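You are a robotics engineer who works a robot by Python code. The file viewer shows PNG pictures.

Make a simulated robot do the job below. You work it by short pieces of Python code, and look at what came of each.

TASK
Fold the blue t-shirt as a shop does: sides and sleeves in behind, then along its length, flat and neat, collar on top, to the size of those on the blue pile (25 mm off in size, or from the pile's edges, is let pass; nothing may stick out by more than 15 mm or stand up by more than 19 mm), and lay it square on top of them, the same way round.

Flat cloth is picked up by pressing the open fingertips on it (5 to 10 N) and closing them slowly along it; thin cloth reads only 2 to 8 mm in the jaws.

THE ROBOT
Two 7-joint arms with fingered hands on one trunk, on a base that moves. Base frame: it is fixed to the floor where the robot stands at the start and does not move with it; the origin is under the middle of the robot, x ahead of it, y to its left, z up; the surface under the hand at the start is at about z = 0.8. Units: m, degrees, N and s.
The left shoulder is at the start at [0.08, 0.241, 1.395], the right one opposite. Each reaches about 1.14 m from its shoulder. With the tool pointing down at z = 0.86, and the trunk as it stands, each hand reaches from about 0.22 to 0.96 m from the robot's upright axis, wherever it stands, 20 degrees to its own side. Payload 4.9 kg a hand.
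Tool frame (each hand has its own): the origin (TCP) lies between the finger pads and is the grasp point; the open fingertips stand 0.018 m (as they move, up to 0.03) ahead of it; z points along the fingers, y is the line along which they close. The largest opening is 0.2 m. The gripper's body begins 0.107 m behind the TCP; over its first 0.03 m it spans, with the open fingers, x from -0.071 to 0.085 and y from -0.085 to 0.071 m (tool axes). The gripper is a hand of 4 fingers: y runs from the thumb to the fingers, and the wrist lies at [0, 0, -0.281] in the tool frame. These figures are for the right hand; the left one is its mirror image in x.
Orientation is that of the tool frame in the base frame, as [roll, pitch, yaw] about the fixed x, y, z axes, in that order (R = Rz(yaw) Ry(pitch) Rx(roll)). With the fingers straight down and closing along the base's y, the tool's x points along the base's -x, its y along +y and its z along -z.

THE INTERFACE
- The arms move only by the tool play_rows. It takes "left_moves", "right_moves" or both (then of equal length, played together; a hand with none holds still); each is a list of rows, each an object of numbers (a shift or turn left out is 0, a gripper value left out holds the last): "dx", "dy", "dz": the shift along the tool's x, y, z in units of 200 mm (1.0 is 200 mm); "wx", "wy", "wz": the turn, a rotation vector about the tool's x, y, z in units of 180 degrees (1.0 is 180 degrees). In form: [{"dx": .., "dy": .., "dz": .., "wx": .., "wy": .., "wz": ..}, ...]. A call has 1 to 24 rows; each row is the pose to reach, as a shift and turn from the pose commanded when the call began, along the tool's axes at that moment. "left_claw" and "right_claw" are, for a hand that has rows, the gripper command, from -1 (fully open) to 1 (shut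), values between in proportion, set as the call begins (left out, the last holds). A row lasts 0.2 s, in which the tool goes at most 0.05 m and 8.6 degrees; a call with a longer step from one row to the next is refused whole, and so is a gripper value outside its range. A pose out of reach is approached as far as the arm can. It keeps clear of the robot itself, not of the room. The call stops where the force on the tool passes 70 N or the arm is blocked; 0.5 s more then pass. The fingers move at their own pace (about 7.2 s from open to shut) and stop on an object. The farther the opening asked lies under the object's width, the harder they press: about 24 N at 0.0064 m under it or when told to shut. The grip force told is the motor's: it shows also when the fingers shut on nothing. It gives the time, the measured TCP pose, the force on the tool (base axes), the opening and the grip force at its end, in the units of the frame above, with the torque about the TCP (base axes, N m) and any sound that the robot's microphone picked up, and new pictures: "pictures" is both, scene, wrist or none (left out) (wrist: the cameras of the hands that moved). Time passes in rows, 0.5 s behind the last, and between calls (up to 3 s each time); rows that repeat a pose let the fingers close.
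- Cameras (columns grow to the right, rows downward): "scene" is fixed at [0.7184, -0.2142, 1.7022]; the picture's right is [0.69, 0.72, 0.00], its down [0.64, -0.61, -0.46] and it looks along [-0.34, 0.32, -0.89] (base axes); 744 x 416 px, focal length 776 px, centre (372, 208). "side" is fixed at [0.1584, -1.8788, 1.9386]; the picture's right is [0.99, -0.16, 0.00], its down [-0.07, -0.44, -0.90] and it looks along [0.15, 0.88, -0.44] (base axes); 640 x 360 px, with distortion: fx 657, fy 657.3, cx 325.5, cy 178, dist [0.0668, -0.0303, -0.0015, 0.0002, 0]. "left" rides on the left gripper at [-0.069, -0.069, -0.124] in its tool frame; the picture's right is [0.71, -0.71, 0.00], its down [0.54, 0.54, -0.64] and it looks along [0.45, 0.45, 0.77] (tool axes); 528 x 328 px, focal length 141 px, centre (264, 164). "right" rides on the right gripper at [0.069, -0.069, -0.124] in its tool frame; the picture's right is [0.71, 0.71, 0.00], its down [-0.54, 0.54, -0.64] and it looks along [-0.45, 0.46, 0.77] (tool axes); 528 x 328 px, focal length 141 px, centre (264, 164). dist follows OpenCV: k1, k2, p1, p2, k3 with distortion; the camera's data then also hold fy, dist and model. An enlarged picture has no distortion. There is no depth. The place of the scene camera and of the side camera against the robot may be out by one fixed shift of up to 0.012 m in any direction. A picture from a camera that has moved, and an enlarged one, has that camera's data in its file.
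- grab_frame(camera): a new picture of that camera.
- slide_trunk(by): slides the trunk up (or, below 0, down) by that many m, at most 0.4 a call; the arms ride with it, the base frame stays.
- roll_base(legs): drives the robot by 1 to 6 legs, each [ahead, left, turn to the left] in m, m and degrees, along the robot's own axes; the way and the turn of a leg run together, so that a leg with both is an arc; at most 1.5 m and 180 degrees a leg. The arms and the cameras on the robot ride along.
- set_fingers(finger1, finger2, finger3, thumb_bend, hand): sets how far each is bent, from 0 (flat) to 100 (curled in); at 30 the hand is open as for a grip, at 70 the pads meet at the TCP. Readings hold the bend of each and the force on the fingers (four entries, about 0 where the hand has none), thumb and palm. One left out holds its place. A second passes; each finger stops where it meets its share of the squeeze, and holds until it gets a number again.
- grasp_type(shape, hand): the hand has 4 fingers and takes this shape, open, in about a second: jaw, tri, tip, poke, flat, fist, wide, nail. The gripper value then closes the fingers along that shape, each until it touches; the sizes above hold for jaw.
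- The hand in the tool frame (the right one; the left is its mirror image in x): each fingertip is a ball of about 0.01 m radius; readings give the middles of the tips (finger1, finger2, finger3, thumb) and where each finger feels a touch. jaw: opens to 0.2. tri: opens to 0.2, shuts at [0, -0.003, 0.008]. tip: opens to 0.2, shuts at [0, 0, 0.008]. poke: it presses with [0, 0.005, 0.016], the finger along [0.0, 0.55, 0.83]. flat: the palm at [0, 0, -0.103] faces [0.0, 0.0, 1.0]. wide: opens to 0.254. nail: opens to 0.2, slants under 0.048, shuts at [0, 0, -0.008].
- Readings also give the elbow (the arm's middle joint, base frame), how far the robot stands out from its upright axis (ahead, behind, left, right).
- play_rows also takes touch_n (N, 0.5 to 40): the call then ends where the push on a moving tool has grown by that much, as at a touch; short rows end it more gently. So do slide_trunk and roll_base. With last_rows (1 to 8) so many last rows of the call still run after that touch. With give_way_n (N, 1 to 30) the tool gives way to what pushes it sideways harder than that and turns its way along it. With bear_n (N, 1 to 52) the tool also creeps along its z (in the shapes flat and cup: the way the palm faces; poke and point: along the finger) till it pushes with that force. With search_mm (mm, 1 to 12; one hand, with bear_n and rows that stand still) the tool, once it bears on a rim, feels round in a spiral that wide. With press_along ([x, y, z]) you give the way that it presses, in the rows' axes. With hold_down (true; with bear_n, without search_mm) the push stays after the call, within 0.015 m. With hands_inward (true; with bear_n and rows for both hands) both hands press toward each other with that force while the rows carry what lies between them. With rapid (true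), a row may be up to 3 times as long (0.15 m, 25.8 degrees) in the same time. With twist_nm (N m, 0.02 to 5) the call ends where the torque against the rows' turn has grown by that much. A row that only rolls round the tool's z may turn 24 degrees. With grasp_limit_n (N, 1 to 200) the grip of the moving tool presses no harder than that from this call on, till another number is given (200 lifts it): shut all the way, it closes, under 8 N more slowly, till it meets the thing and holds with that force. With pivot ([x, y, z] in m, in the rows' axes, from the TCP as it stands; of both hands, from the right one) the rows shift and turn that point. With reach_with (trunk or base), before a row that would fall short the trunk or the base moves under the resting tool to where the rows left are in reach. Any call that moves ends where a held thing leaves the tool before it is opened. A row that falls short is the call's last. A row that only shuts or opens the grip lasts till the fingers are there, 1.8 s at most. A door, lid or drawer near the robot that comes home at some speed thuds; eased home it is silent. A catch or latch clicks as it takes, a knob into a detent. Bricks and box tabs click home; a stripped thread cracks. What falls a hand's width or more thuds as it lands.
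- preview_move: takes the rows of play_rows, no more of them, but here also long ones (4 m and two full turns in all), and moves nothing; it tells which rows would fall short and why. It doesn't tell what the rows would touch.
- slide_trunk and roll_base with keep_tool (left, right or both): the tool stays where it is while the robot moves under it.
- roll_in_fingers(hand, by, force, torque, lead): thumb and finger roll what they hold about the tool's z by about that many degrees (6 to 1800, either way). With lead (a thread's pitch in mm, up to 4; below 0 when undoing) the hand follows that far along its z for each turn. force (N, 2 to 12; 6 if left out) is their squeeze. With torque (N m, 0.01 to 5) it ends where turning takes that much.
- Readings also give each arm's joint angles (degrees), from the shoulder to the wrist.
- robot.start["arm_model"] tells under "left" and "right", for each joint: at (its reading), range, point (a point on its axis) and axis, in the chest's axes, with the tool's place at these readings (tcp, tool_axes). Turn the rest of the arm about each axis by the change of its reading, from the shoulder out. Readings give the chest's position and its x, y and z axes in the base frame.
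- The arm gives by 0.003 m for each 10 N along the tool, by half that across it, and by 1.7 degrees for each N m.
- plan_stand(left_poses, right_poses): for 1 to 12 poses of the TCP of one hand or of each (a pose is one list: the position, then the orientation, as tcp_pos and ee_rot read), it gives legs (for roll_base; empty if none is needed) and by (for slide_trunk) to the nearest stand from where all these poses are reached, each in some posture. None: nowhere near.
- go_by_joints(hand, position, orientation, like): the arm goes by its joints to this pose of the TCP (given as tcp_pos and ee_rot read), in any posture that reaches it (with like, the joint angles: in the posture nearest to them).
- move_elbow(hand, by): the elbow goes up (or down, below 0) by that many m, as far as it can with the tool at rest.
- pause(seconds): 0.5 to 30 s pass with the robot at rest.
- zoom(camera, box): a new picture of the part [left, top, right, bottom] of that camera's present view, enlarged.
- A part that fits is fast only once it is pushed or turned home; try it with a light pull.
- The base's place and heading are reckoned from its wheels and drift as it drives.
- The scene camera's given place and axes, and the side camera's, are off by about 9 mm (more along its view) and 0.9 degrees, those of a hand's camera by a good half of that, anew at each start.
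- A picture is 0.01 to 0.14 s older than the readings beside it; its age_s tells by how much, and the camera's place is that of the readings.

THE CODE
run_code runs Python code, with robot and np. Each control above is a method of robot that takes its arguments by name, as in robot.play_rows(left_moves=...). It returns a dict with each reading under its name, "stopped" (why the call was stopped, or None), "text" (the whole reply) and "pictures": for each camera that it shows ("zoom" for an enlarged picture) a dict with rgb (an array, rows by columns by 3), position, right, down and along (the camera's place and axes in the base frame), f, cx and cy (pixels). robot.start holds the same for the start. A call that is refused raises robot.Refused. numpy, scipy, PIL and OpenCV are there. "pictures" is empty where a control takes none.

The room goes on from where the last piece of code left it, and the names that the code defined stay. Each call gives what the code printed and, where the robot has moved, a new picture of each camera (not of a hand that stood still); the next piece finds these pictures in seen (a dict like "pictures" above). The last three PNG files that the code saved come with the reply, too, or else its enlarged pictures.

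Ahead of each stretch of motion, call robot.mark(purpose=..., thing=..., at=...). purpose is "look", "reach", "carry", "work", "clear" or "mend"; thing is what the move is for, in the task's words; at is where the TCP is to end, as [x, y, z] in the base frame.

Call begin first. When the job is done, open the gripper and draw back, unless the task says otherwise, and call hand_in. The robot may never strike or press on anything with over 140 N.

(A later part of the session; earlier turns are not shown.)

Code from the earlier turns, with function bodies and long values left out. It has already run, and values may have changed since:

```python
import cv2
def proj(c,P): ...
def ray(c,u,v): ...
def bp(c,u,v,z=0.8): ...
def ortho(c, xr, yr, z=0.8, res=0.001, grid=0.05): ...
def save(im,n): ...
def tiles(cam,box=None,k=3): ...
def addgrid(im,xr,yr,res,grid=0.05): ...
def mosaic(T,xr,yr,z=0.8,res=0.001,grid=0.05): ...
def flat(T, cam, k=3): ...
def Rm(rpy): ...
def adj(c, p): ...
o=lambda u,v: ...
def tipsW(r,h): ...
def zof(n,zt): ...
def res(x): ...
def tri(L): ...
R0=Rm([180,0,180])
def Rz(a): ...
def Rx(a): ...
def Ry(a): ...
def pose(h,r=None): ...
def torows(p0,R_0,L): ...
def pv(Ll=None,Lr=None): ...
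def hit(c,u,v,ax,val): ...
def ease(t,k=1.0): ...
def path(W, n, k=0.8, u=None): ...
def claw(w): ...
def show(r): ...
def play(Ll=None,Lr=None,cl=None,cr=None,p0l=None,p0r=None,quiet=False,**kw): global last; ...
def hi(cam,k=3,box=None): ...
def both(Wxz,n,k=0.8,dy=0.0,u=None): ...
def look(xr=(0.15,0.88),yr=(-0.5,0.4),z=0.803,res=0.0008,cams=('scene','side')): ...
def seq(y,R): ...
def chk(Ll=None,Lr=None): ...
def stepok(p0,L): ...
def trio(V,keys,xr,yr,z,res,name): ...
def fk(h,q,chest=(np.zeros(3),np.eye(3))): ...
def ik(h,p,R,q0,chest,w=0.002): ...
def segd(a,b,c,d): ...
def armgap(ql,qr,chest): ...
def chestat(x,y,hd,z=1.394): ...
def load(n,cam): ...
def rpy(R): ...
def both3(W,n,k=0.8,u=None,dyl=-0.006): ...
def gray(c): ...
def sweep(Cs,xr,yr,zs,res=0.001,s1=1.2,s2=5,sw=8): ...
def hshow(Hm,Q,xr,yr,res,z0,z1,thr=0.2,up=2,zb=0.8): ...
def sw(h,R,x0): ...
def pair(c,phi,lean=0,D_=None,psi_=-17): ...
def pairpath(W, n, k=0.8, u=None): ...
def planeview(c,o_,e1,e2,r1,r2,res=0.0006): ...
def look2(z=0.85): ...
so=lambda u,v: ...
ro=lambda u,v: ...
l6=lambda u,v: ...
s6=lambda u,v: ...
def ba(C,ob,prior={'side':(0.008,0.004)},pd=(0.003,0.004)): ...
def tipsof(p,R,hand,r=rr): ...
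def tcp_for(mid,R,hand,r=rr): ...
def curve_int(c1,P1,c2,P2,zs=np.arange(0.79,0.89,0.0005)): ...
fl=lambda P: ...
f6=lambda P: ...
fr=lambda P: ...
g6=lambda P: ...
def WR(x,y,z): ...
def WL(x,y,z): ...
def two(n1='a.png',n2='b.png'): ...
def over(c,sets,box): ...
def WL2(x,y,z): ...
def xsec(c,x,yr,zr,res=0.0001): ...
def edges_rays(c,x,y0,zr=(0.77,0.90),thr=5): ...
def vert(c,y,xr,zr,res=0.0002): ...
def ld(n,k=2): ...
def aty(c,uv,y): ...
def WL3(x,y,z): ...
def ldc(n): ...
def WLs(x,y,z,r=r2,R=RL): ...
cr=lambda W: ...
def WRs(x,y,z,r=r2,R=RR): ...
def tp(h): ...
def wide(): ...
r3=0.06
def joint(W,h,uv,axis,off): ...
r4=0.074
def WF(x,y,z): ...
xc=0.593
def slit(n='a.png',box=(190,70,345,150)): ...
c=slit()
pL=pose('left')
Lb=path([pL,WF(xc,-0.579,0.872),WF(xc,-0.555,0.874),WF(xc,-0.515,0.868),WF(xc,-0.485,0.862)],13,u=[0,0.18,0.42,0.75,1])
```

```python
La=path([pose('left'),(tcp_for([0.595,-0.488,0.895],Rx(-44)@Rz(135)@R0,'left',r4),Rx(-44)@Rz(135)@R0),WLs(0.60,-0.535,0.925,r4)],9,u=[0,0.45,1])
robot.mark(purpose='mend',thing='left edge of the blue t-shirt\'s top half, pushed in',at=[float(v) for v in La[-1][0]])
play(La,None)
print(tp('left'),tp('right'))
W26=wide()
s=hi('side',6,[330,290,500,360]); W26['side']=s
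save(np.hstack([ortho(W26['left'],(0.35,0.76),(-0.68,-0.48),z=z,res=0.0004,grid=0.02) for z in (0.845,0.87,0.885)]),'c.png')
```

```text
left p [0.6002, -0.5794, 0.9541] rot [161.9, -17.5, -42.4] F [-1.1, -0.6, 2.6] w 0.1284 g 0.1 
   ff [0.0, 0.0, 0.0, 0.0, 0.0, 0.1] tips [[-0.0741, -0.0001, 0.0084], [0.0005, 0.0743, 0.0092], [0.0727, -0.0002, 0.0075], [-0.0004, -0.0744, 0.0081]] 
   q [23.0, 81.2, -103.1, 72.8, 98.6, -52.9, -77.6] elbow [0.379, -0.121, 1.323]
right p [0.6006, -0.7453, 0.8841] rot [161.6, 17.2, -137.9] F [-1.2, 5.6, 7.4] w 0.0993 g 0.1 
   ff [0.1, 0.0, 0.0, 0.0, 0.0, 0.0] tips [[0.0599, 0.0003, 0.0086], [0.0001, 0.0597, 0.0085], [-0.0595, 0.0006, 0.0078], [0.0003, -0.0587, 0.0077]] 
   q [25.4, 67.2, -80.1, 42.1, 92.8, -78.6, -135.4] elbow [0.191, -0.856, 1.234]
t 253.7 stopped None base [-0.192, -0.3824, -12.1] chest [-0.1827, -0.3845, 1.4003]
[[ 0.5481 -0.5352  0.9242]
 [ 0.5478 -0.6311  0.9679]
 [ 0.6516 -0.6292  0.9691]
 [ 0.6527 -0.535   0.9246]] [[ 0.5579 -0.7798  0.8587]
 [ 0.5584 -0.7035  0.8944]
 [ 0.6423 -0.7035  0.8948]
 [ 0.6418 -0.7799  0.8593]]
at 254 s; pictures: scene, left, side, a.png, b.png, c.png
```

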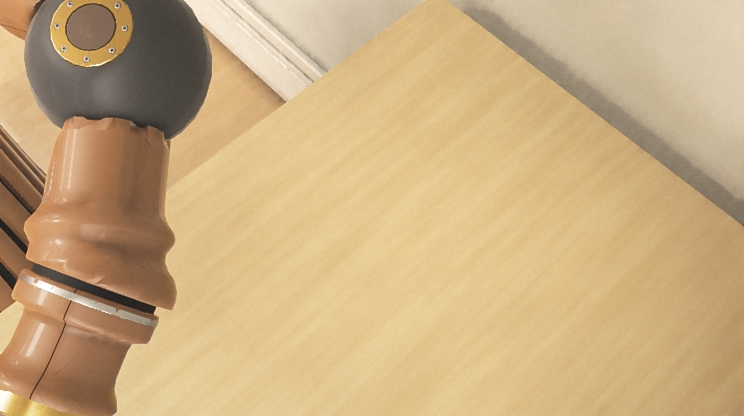

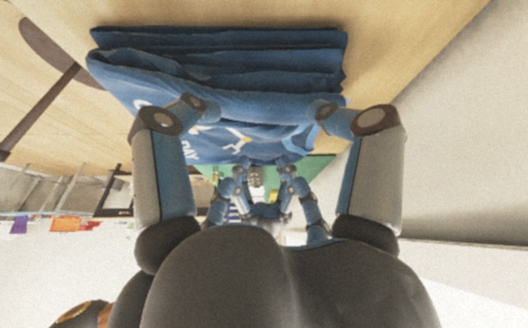

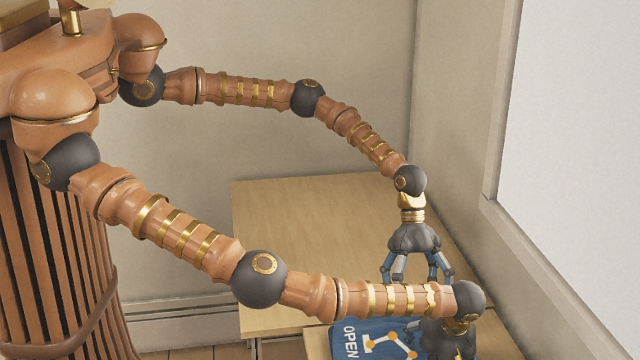

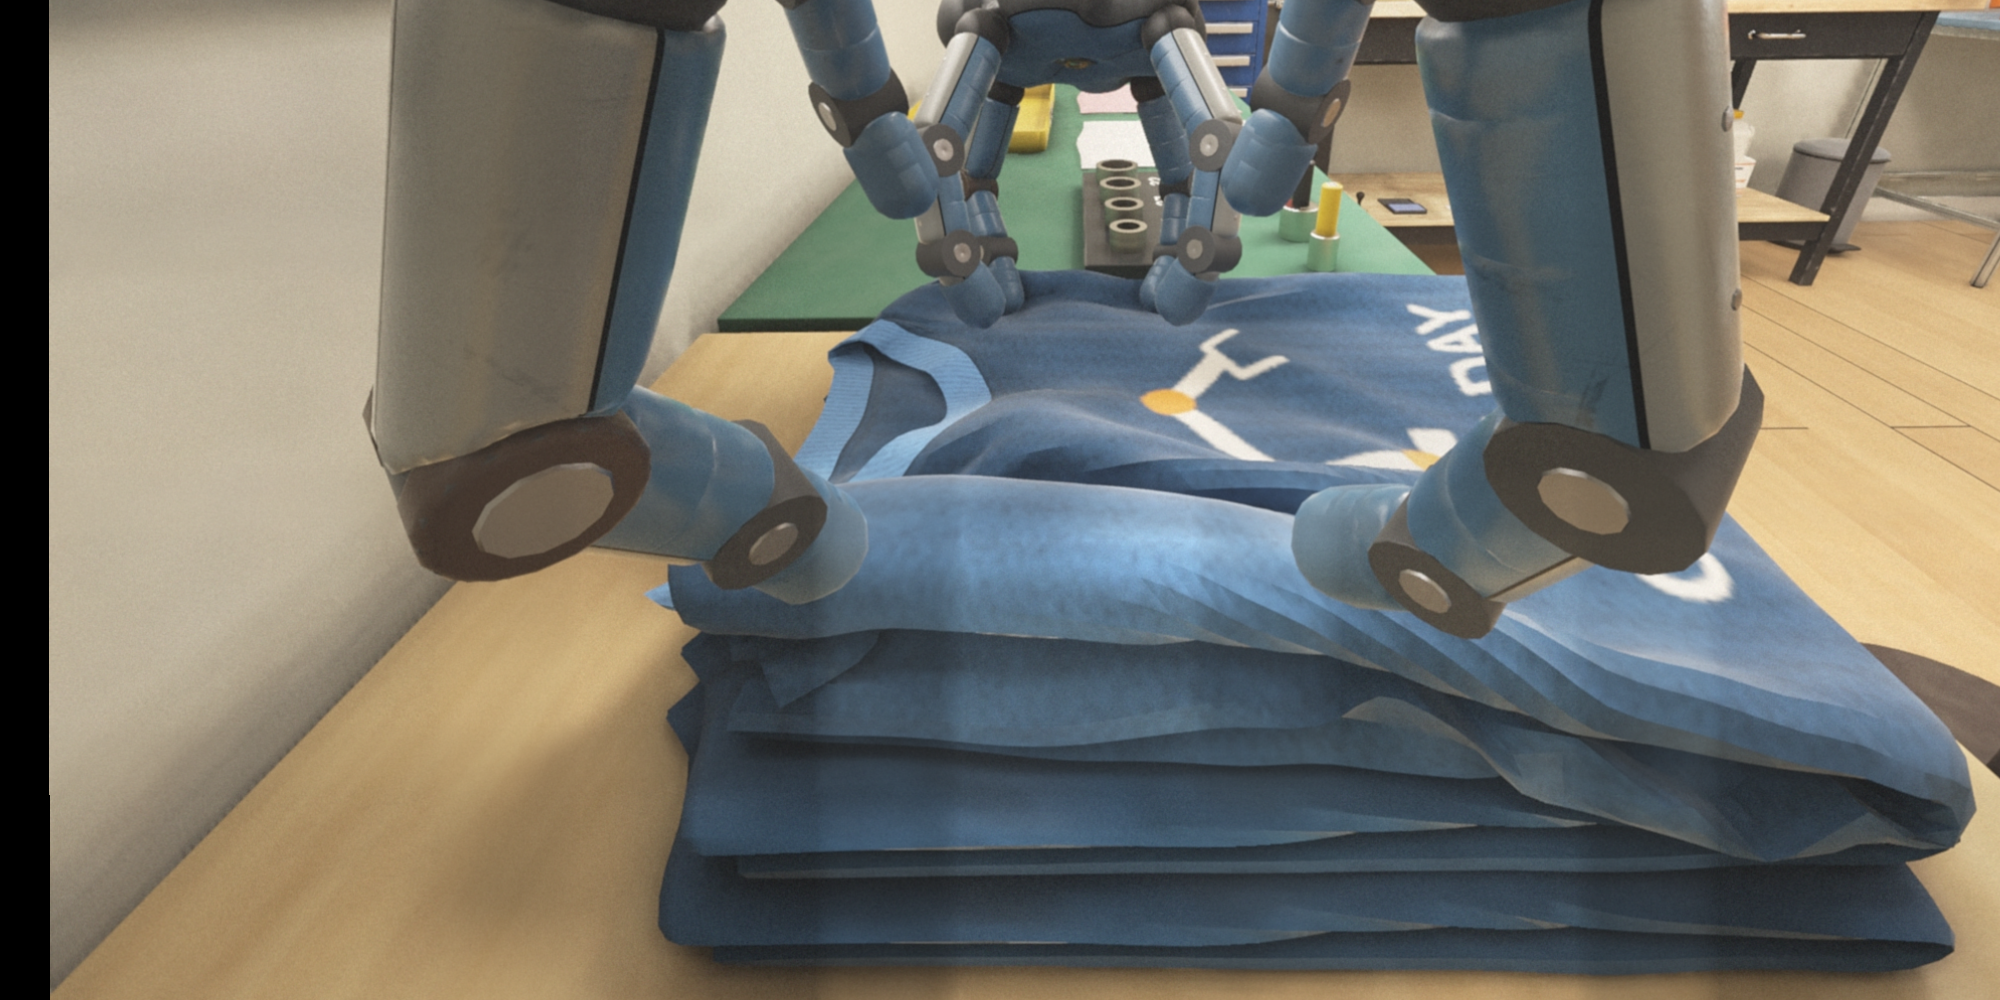

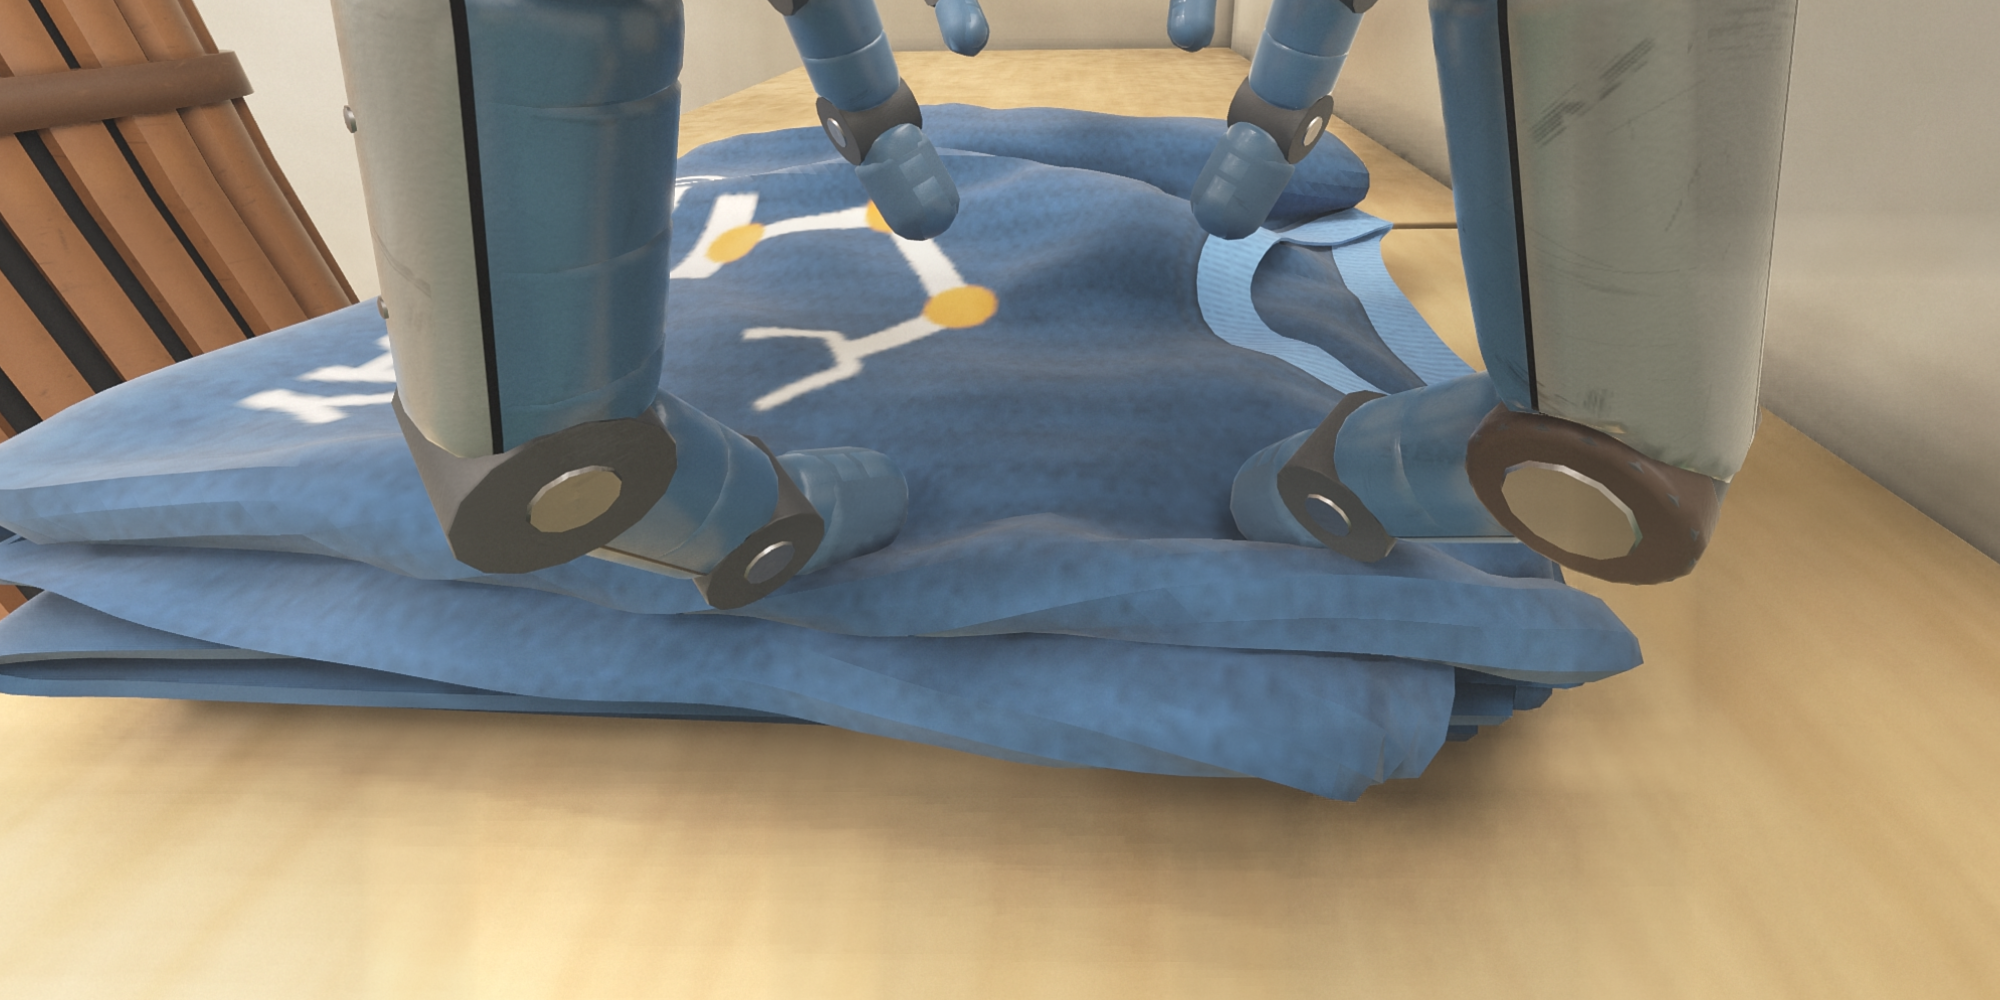

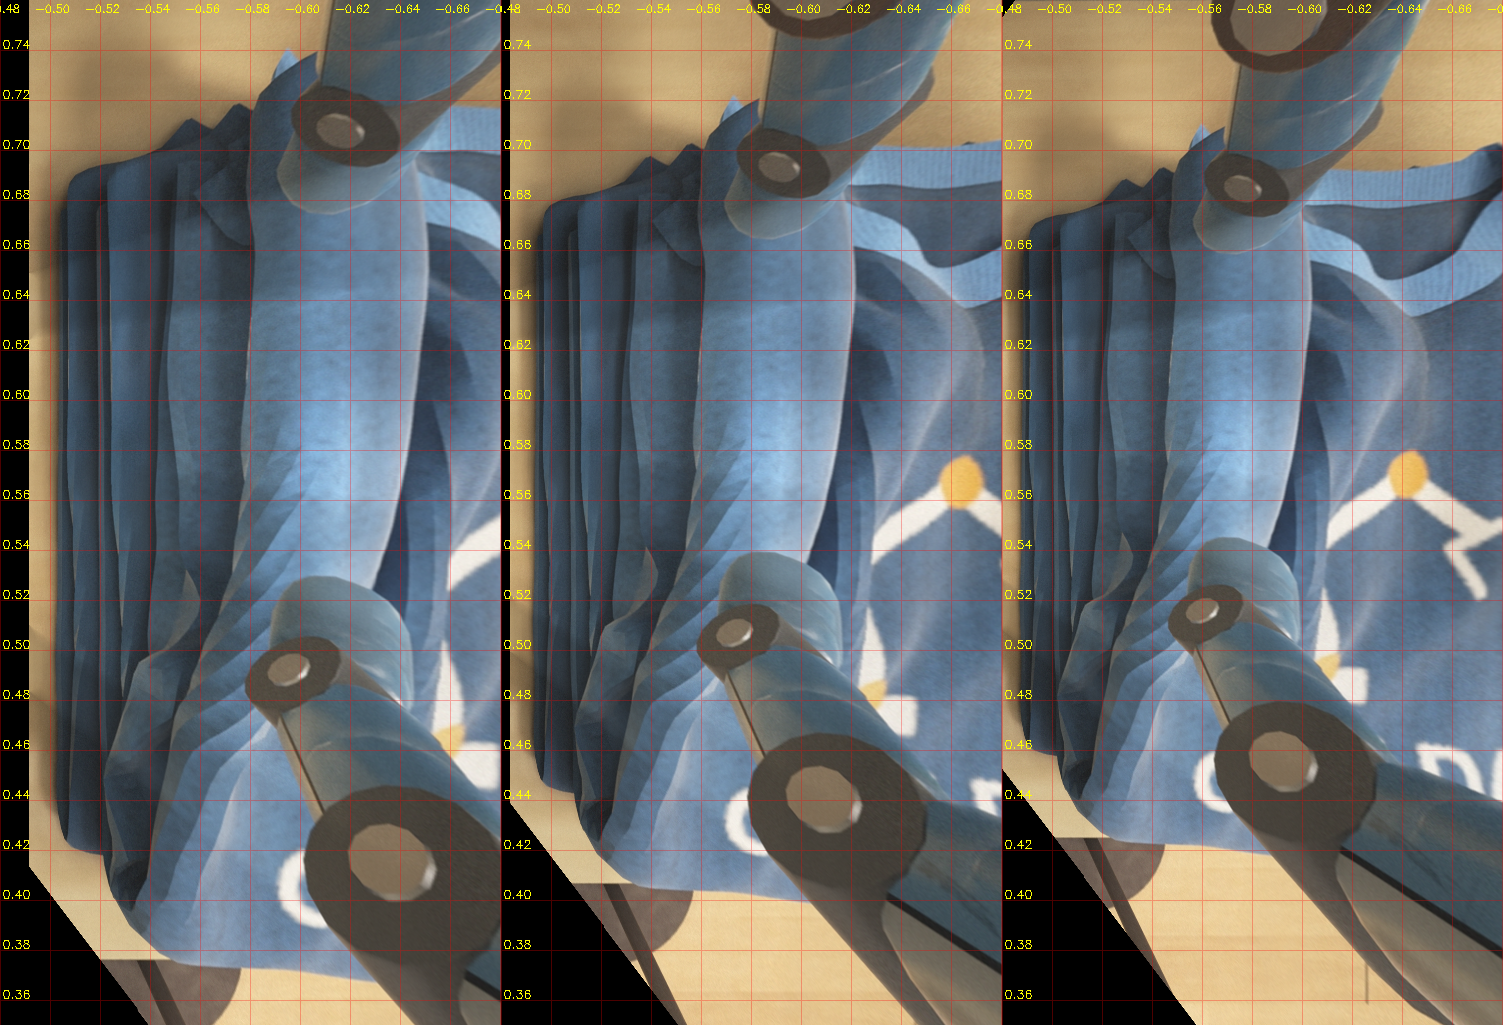

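```python
r5=0.065; RLm=Rx(-33)@Rz(135)@R0
def WM(x,y,z): return (tcp_for([x,y,z],RLm,'left',r5),RLm)
La=path([pose('left'),WM(0.609,-0.572,0.915),WM(0.611,-0.584,0.895),WM(0.611,-0.578,0.877),WM(0.611,-0.56,0.870),WM(0.611,-0.545,0.867)],17,u=[0,0.28,0.46,0.64,0.83,1])
TR=tp('right')
print(min(np.linalg.norm(tipsof(p,R,'left',0.074 if i<3 else r5)[:,None]-np.vstack([TR,TR+[0,-0.003,0.03],TR+[0,-0.008,0.06]])[None],axis=2).min() for i,(p,R) in enumerate(La)))
robot.mark(purpose='mend',thing='left edge of the blue t-shirt\'s top half, stroke it out flat',at=[float(v) for v in La[-1][0]])
play(La,None,cl=claw(2*r5-0.02))
print(tp('left'),tp('right'))
W27=wide()
save(np.hstack([ortho(W27['left'],(0.35,0.76),(-0.62,-0.48),z=z,res=0.0004,grid=0.02) for z in (0.835,0.845,0.86)]),'c.png')
```

```text
0.048818612779598154
left p [0.6101, -0.5798, 0.899] rot [155.3, -22.3, -39.9] F [0.3, -0.8, 1.1] w 0.1096 g 0.1 
   ff [0.0, 0.0, 0.0, 0.0, 0.1, 0.1] tips [[-0.0641, 0.0006, 0.0082], [0.0001, 0.0648, 0.008], [0.065, 0.0, 0.0074], [-0.0009, -0.065, 0.009]] 
   q [24.7, 72.7, -100.3, 67.4, 100.1, -47.8, -88.1] elbow [0.363, -0.112, 1.26]
right p [0.6007, -0.7456, 0.8843] rot [161.7, 17.3, -137.8] F [-0.6, 4.9, 7.9] w 0.0983 g 0.0 
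   ff [0.0, 0.0, 0.0, 0.0, 0.0, 0.0] tips [[0.0599, 0.0003, 0.0086], [0.0001, 0.0597, 0.0085], [-0.0595, 0.0006, 0.0078], [-0.0001, -0.0583, 0.0095]] 
   q [25.4, 67.2, -80.1, 42.2, 92.8, -78.5, -135.3] elbow [0.19, -0.857, 1.233]
t 257.6 stopped None base [-0.192, -0.3824, -12.1] chest [-0.183, -0.3845, 1.3999]
[[ 0.5642 -0.5466  0.868 ]
 [ 0.5645 -0.6228  0.9174]
 [ 0.6562 -0.6224  0.9174]
 [ 0.6552 -0.5454  0.866 ]] [[ 0.5581 -0.7802  0.8588]
 [ 0.5584 -0.7038  0.8945]
 [ 0.6423 -0.7038  0.8951]
 [ 0.642  -0.7789  0.8582]]
at 258 s; pictures: scene, left, side, a.png, b.png, c.png
```

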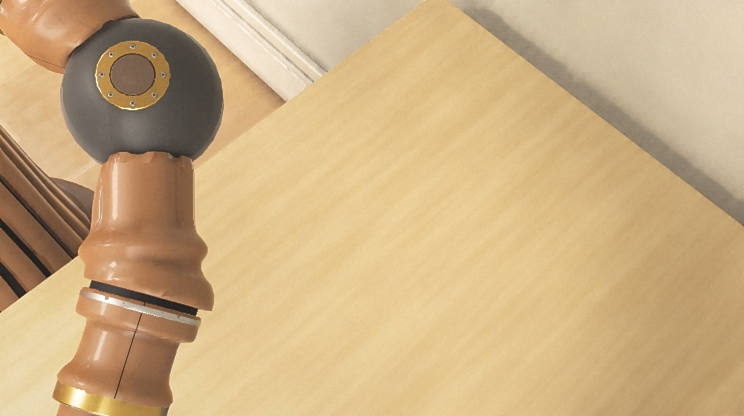

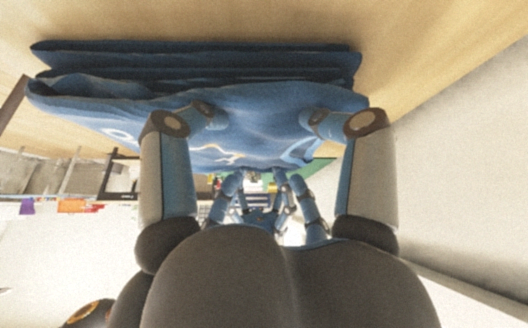

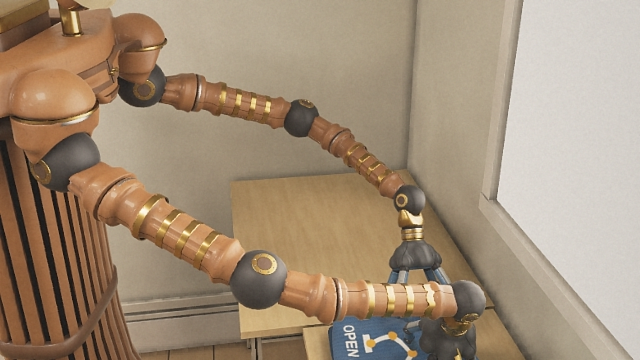

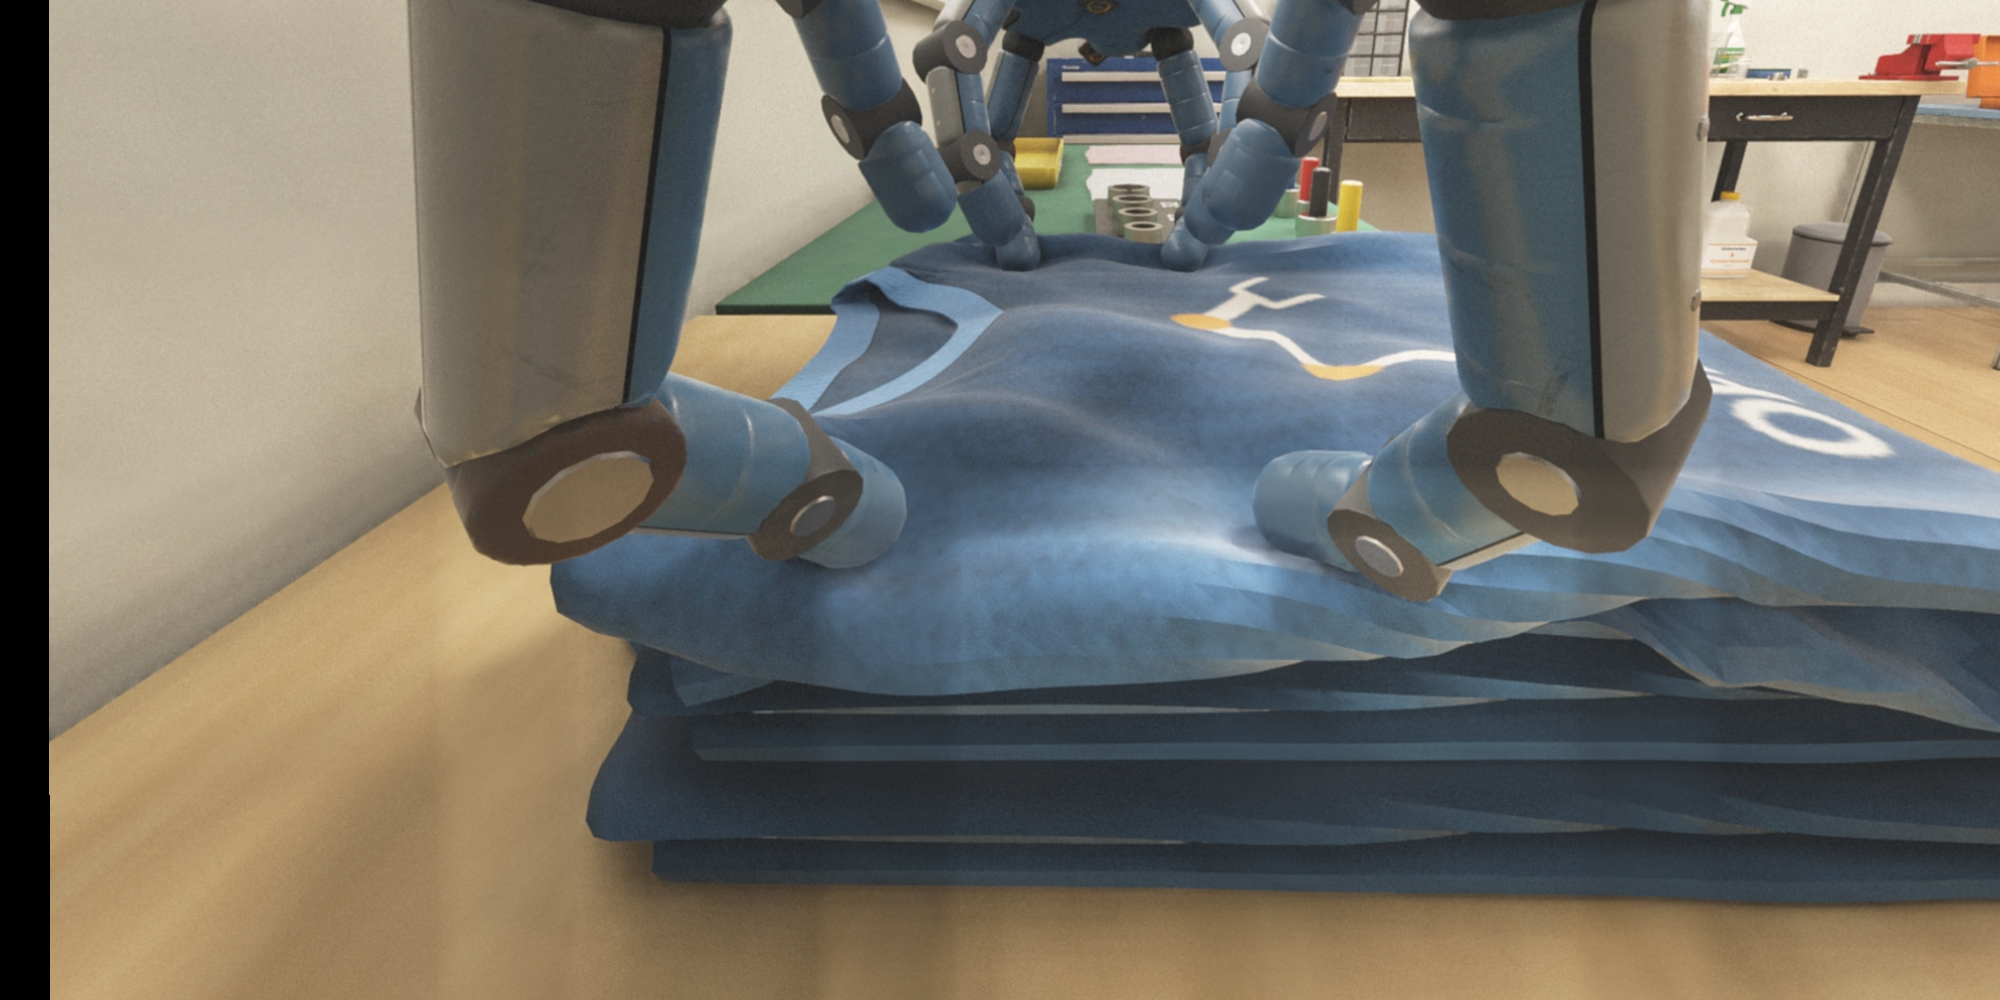

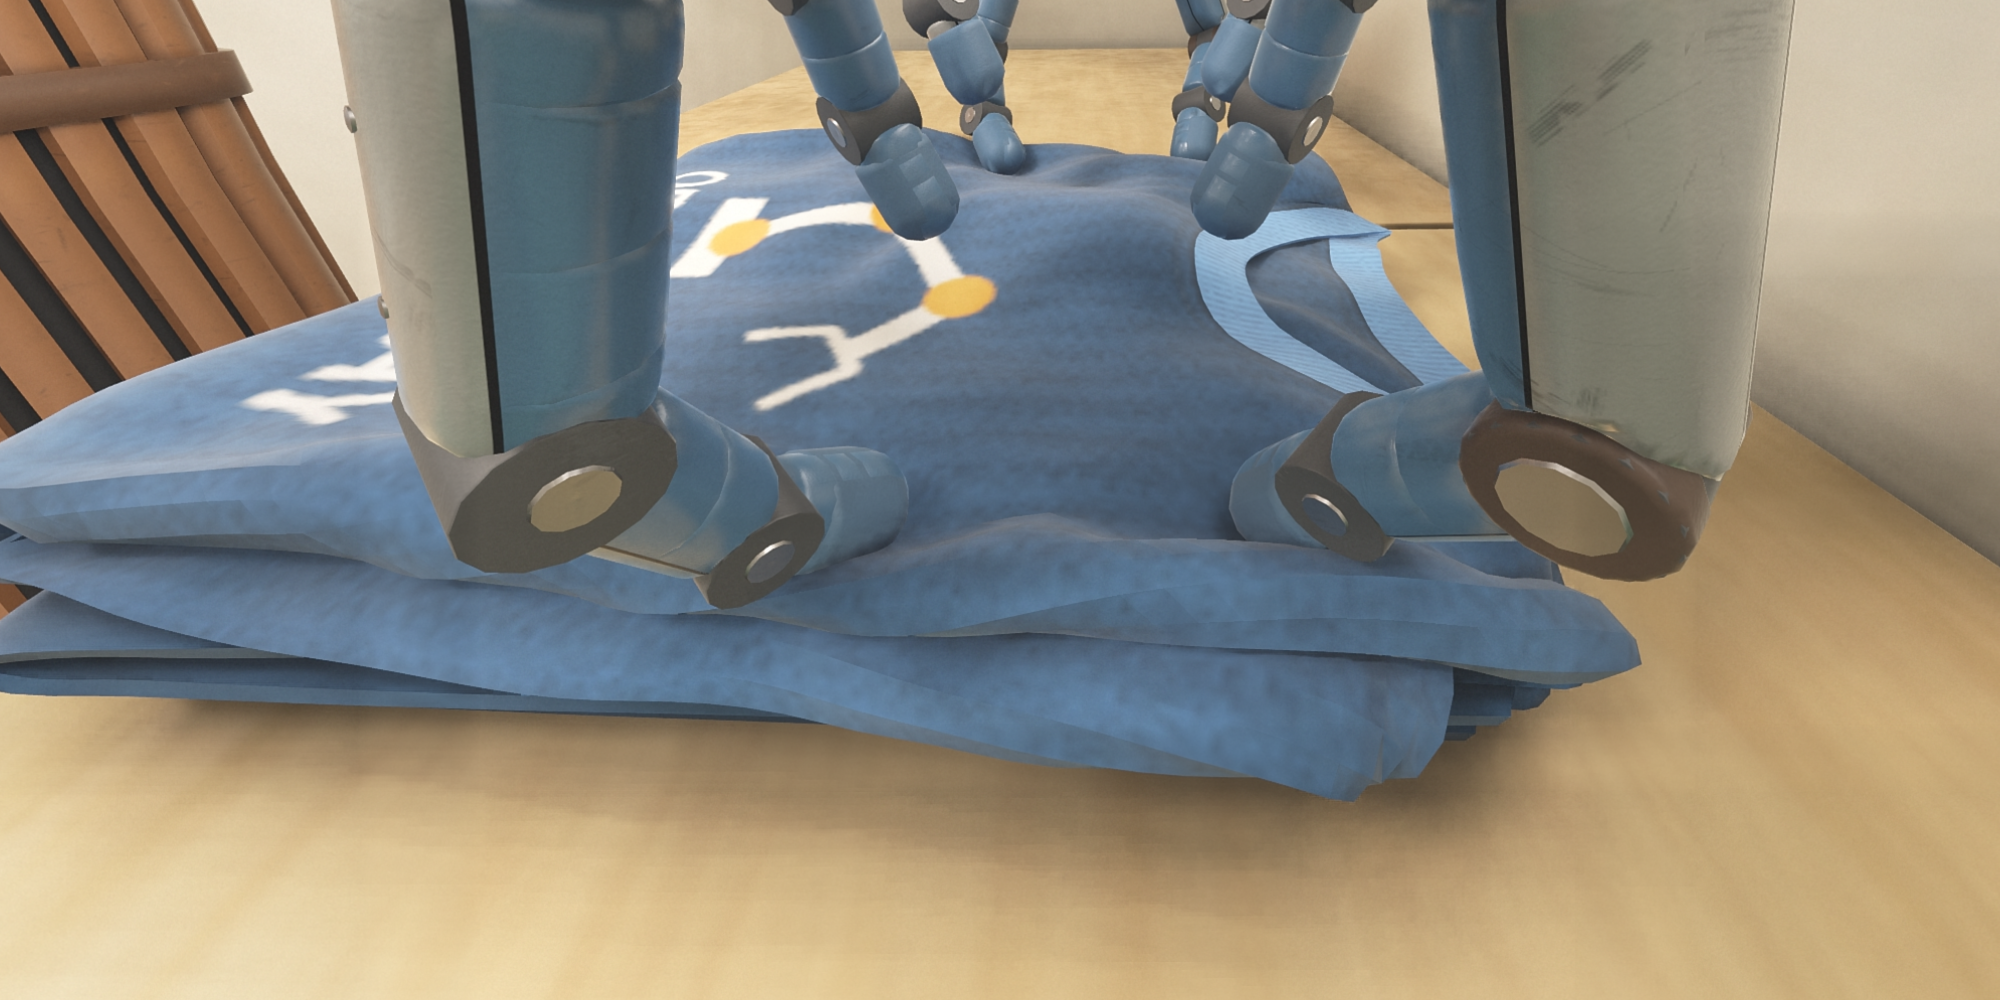

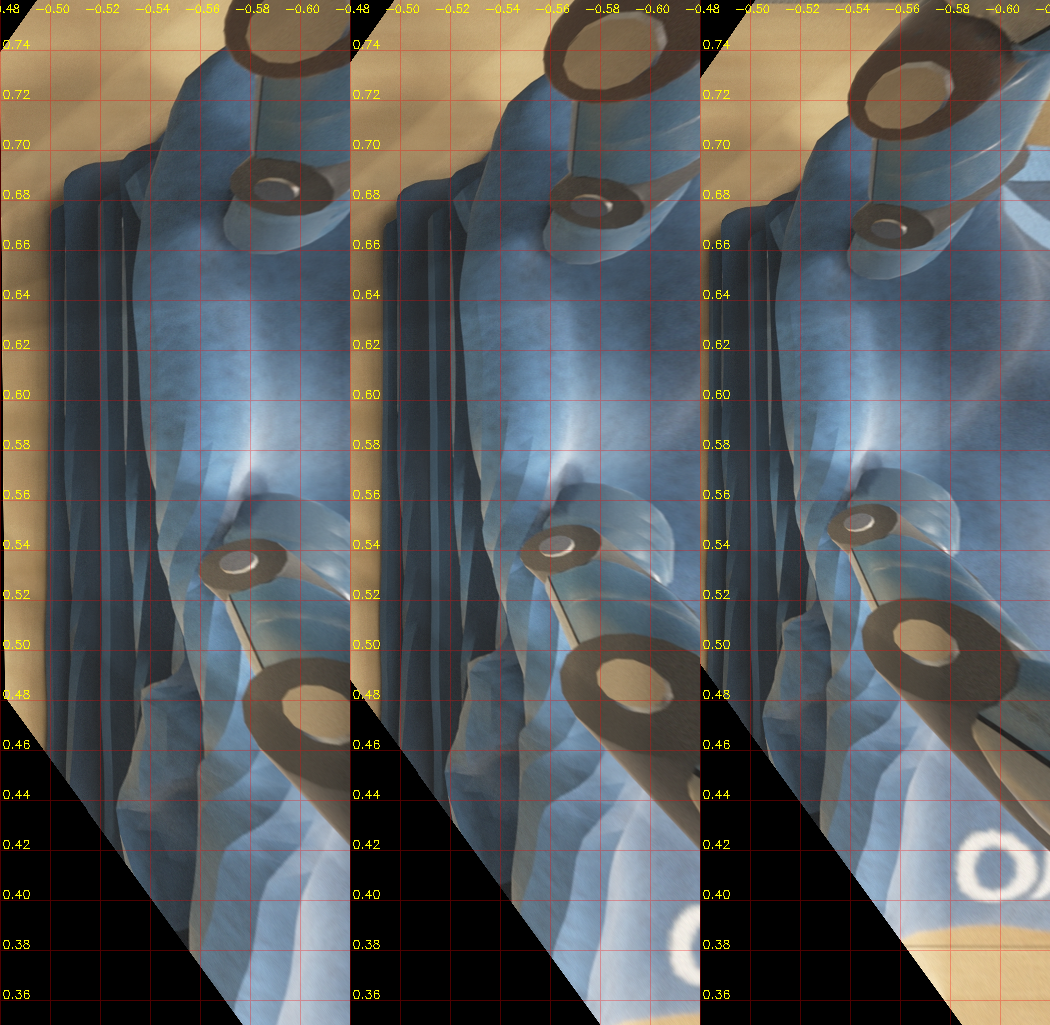

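```python
pR=pose('right'); pL=pose('left')
off=np.array([0,0.003,0.002])   # the pressing hand's commanded pose lies this far off the measured one
Lr=path([pR,(pR[0]+[0,0,0.02],pR[1]),WRs(0.598,-0.822,0.885,r3),WRs(0.597,-0.842,0.856,r3)],10,u=[0,0.28,0.62,1])
Lr=[(p+off,R) for p,R in Lr]
Ll=path([pL,WM(0.611,-0.548,0.8575)],6); Ll+= [Ll[-1]]*4
if chk(Ll,Lr):
    robot.mark(purpose='reach',thing='right flap of the blue t-shirt\'s bottom half',at=[float(v) for v in Lr[-1][0]])
    play(Ll,Lr,cr=claw(0.10))
    print(tp('left'),tp('right'))
    W28=wide()
    save(np.vstack([vert(W28['right'],y,(0.36,0.75),(0.79,0.89),0.00022) for y in (-0.805,-0.818)]),'c.png')
```

```text
every row is in reach

left p [0.6117, -0.5815, 0.8922] rot [155.5, -22.2, -39.9] F [-0.2, 0.9, 9.0] w 0.1099 g 0.0 
   ff [0.0, 0.0, 0.0, 0.0, 0.0, 0.0] tips [[-0.0657, 0.0004, 0.0084], [0.0001, 0.0648, 0.008], [0.065, 0.0, 0.0074], [0.0002, -0.0641, 0.0076]] 
   q [24.2, 72.0, -100.0, 66.3, 99.8, -47.8, -88.6] elbow [0.362, -0.116, 1.255]
right p [0.596, -0.8065, 0.8794] rot [161.6, 17.3, -137.9] F [0.9, 2.2, 0.1] w 0.099 g 0.1 
   ff [0.1, 0.0, 0.0, 0.1, 0.1, 0.1] tips [[0.0594, -0.0004, 0.0077], [0.0001, 0.0597, 0.0085], [-0.0589, -0.0001, 0.0085], [0.0002, -0.0601, 0.0084]] 
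   q [24.9, 67.6, -76.7, 33.0, 92.1, -81.1, -144.0] elbow [0.194, -0.855, 1.239]
t 260.1 stopped None base [-0.192, -0.3824, -12.1] chest [-0.1829, -0.3851, 1.3999]
[[ 0.5647 -0.5472  0.8605]
 [ 0.5661 -0.6246  0.9104]
 [ 0.6579 -0.6241  0.9105]
 [ 0.6569 -0.5474  0.8613]] [[ 0.5542 -0.8415  0.8546]
 [ 0.5538 -0.7647  0.8897]
 [ 0.6378 -0.7653  0.8892]
 [ 0.6383 -0.8416  0.8536]]
at 260 s; pictures: scene, right, left, side, a.png, b.png, c.png
```

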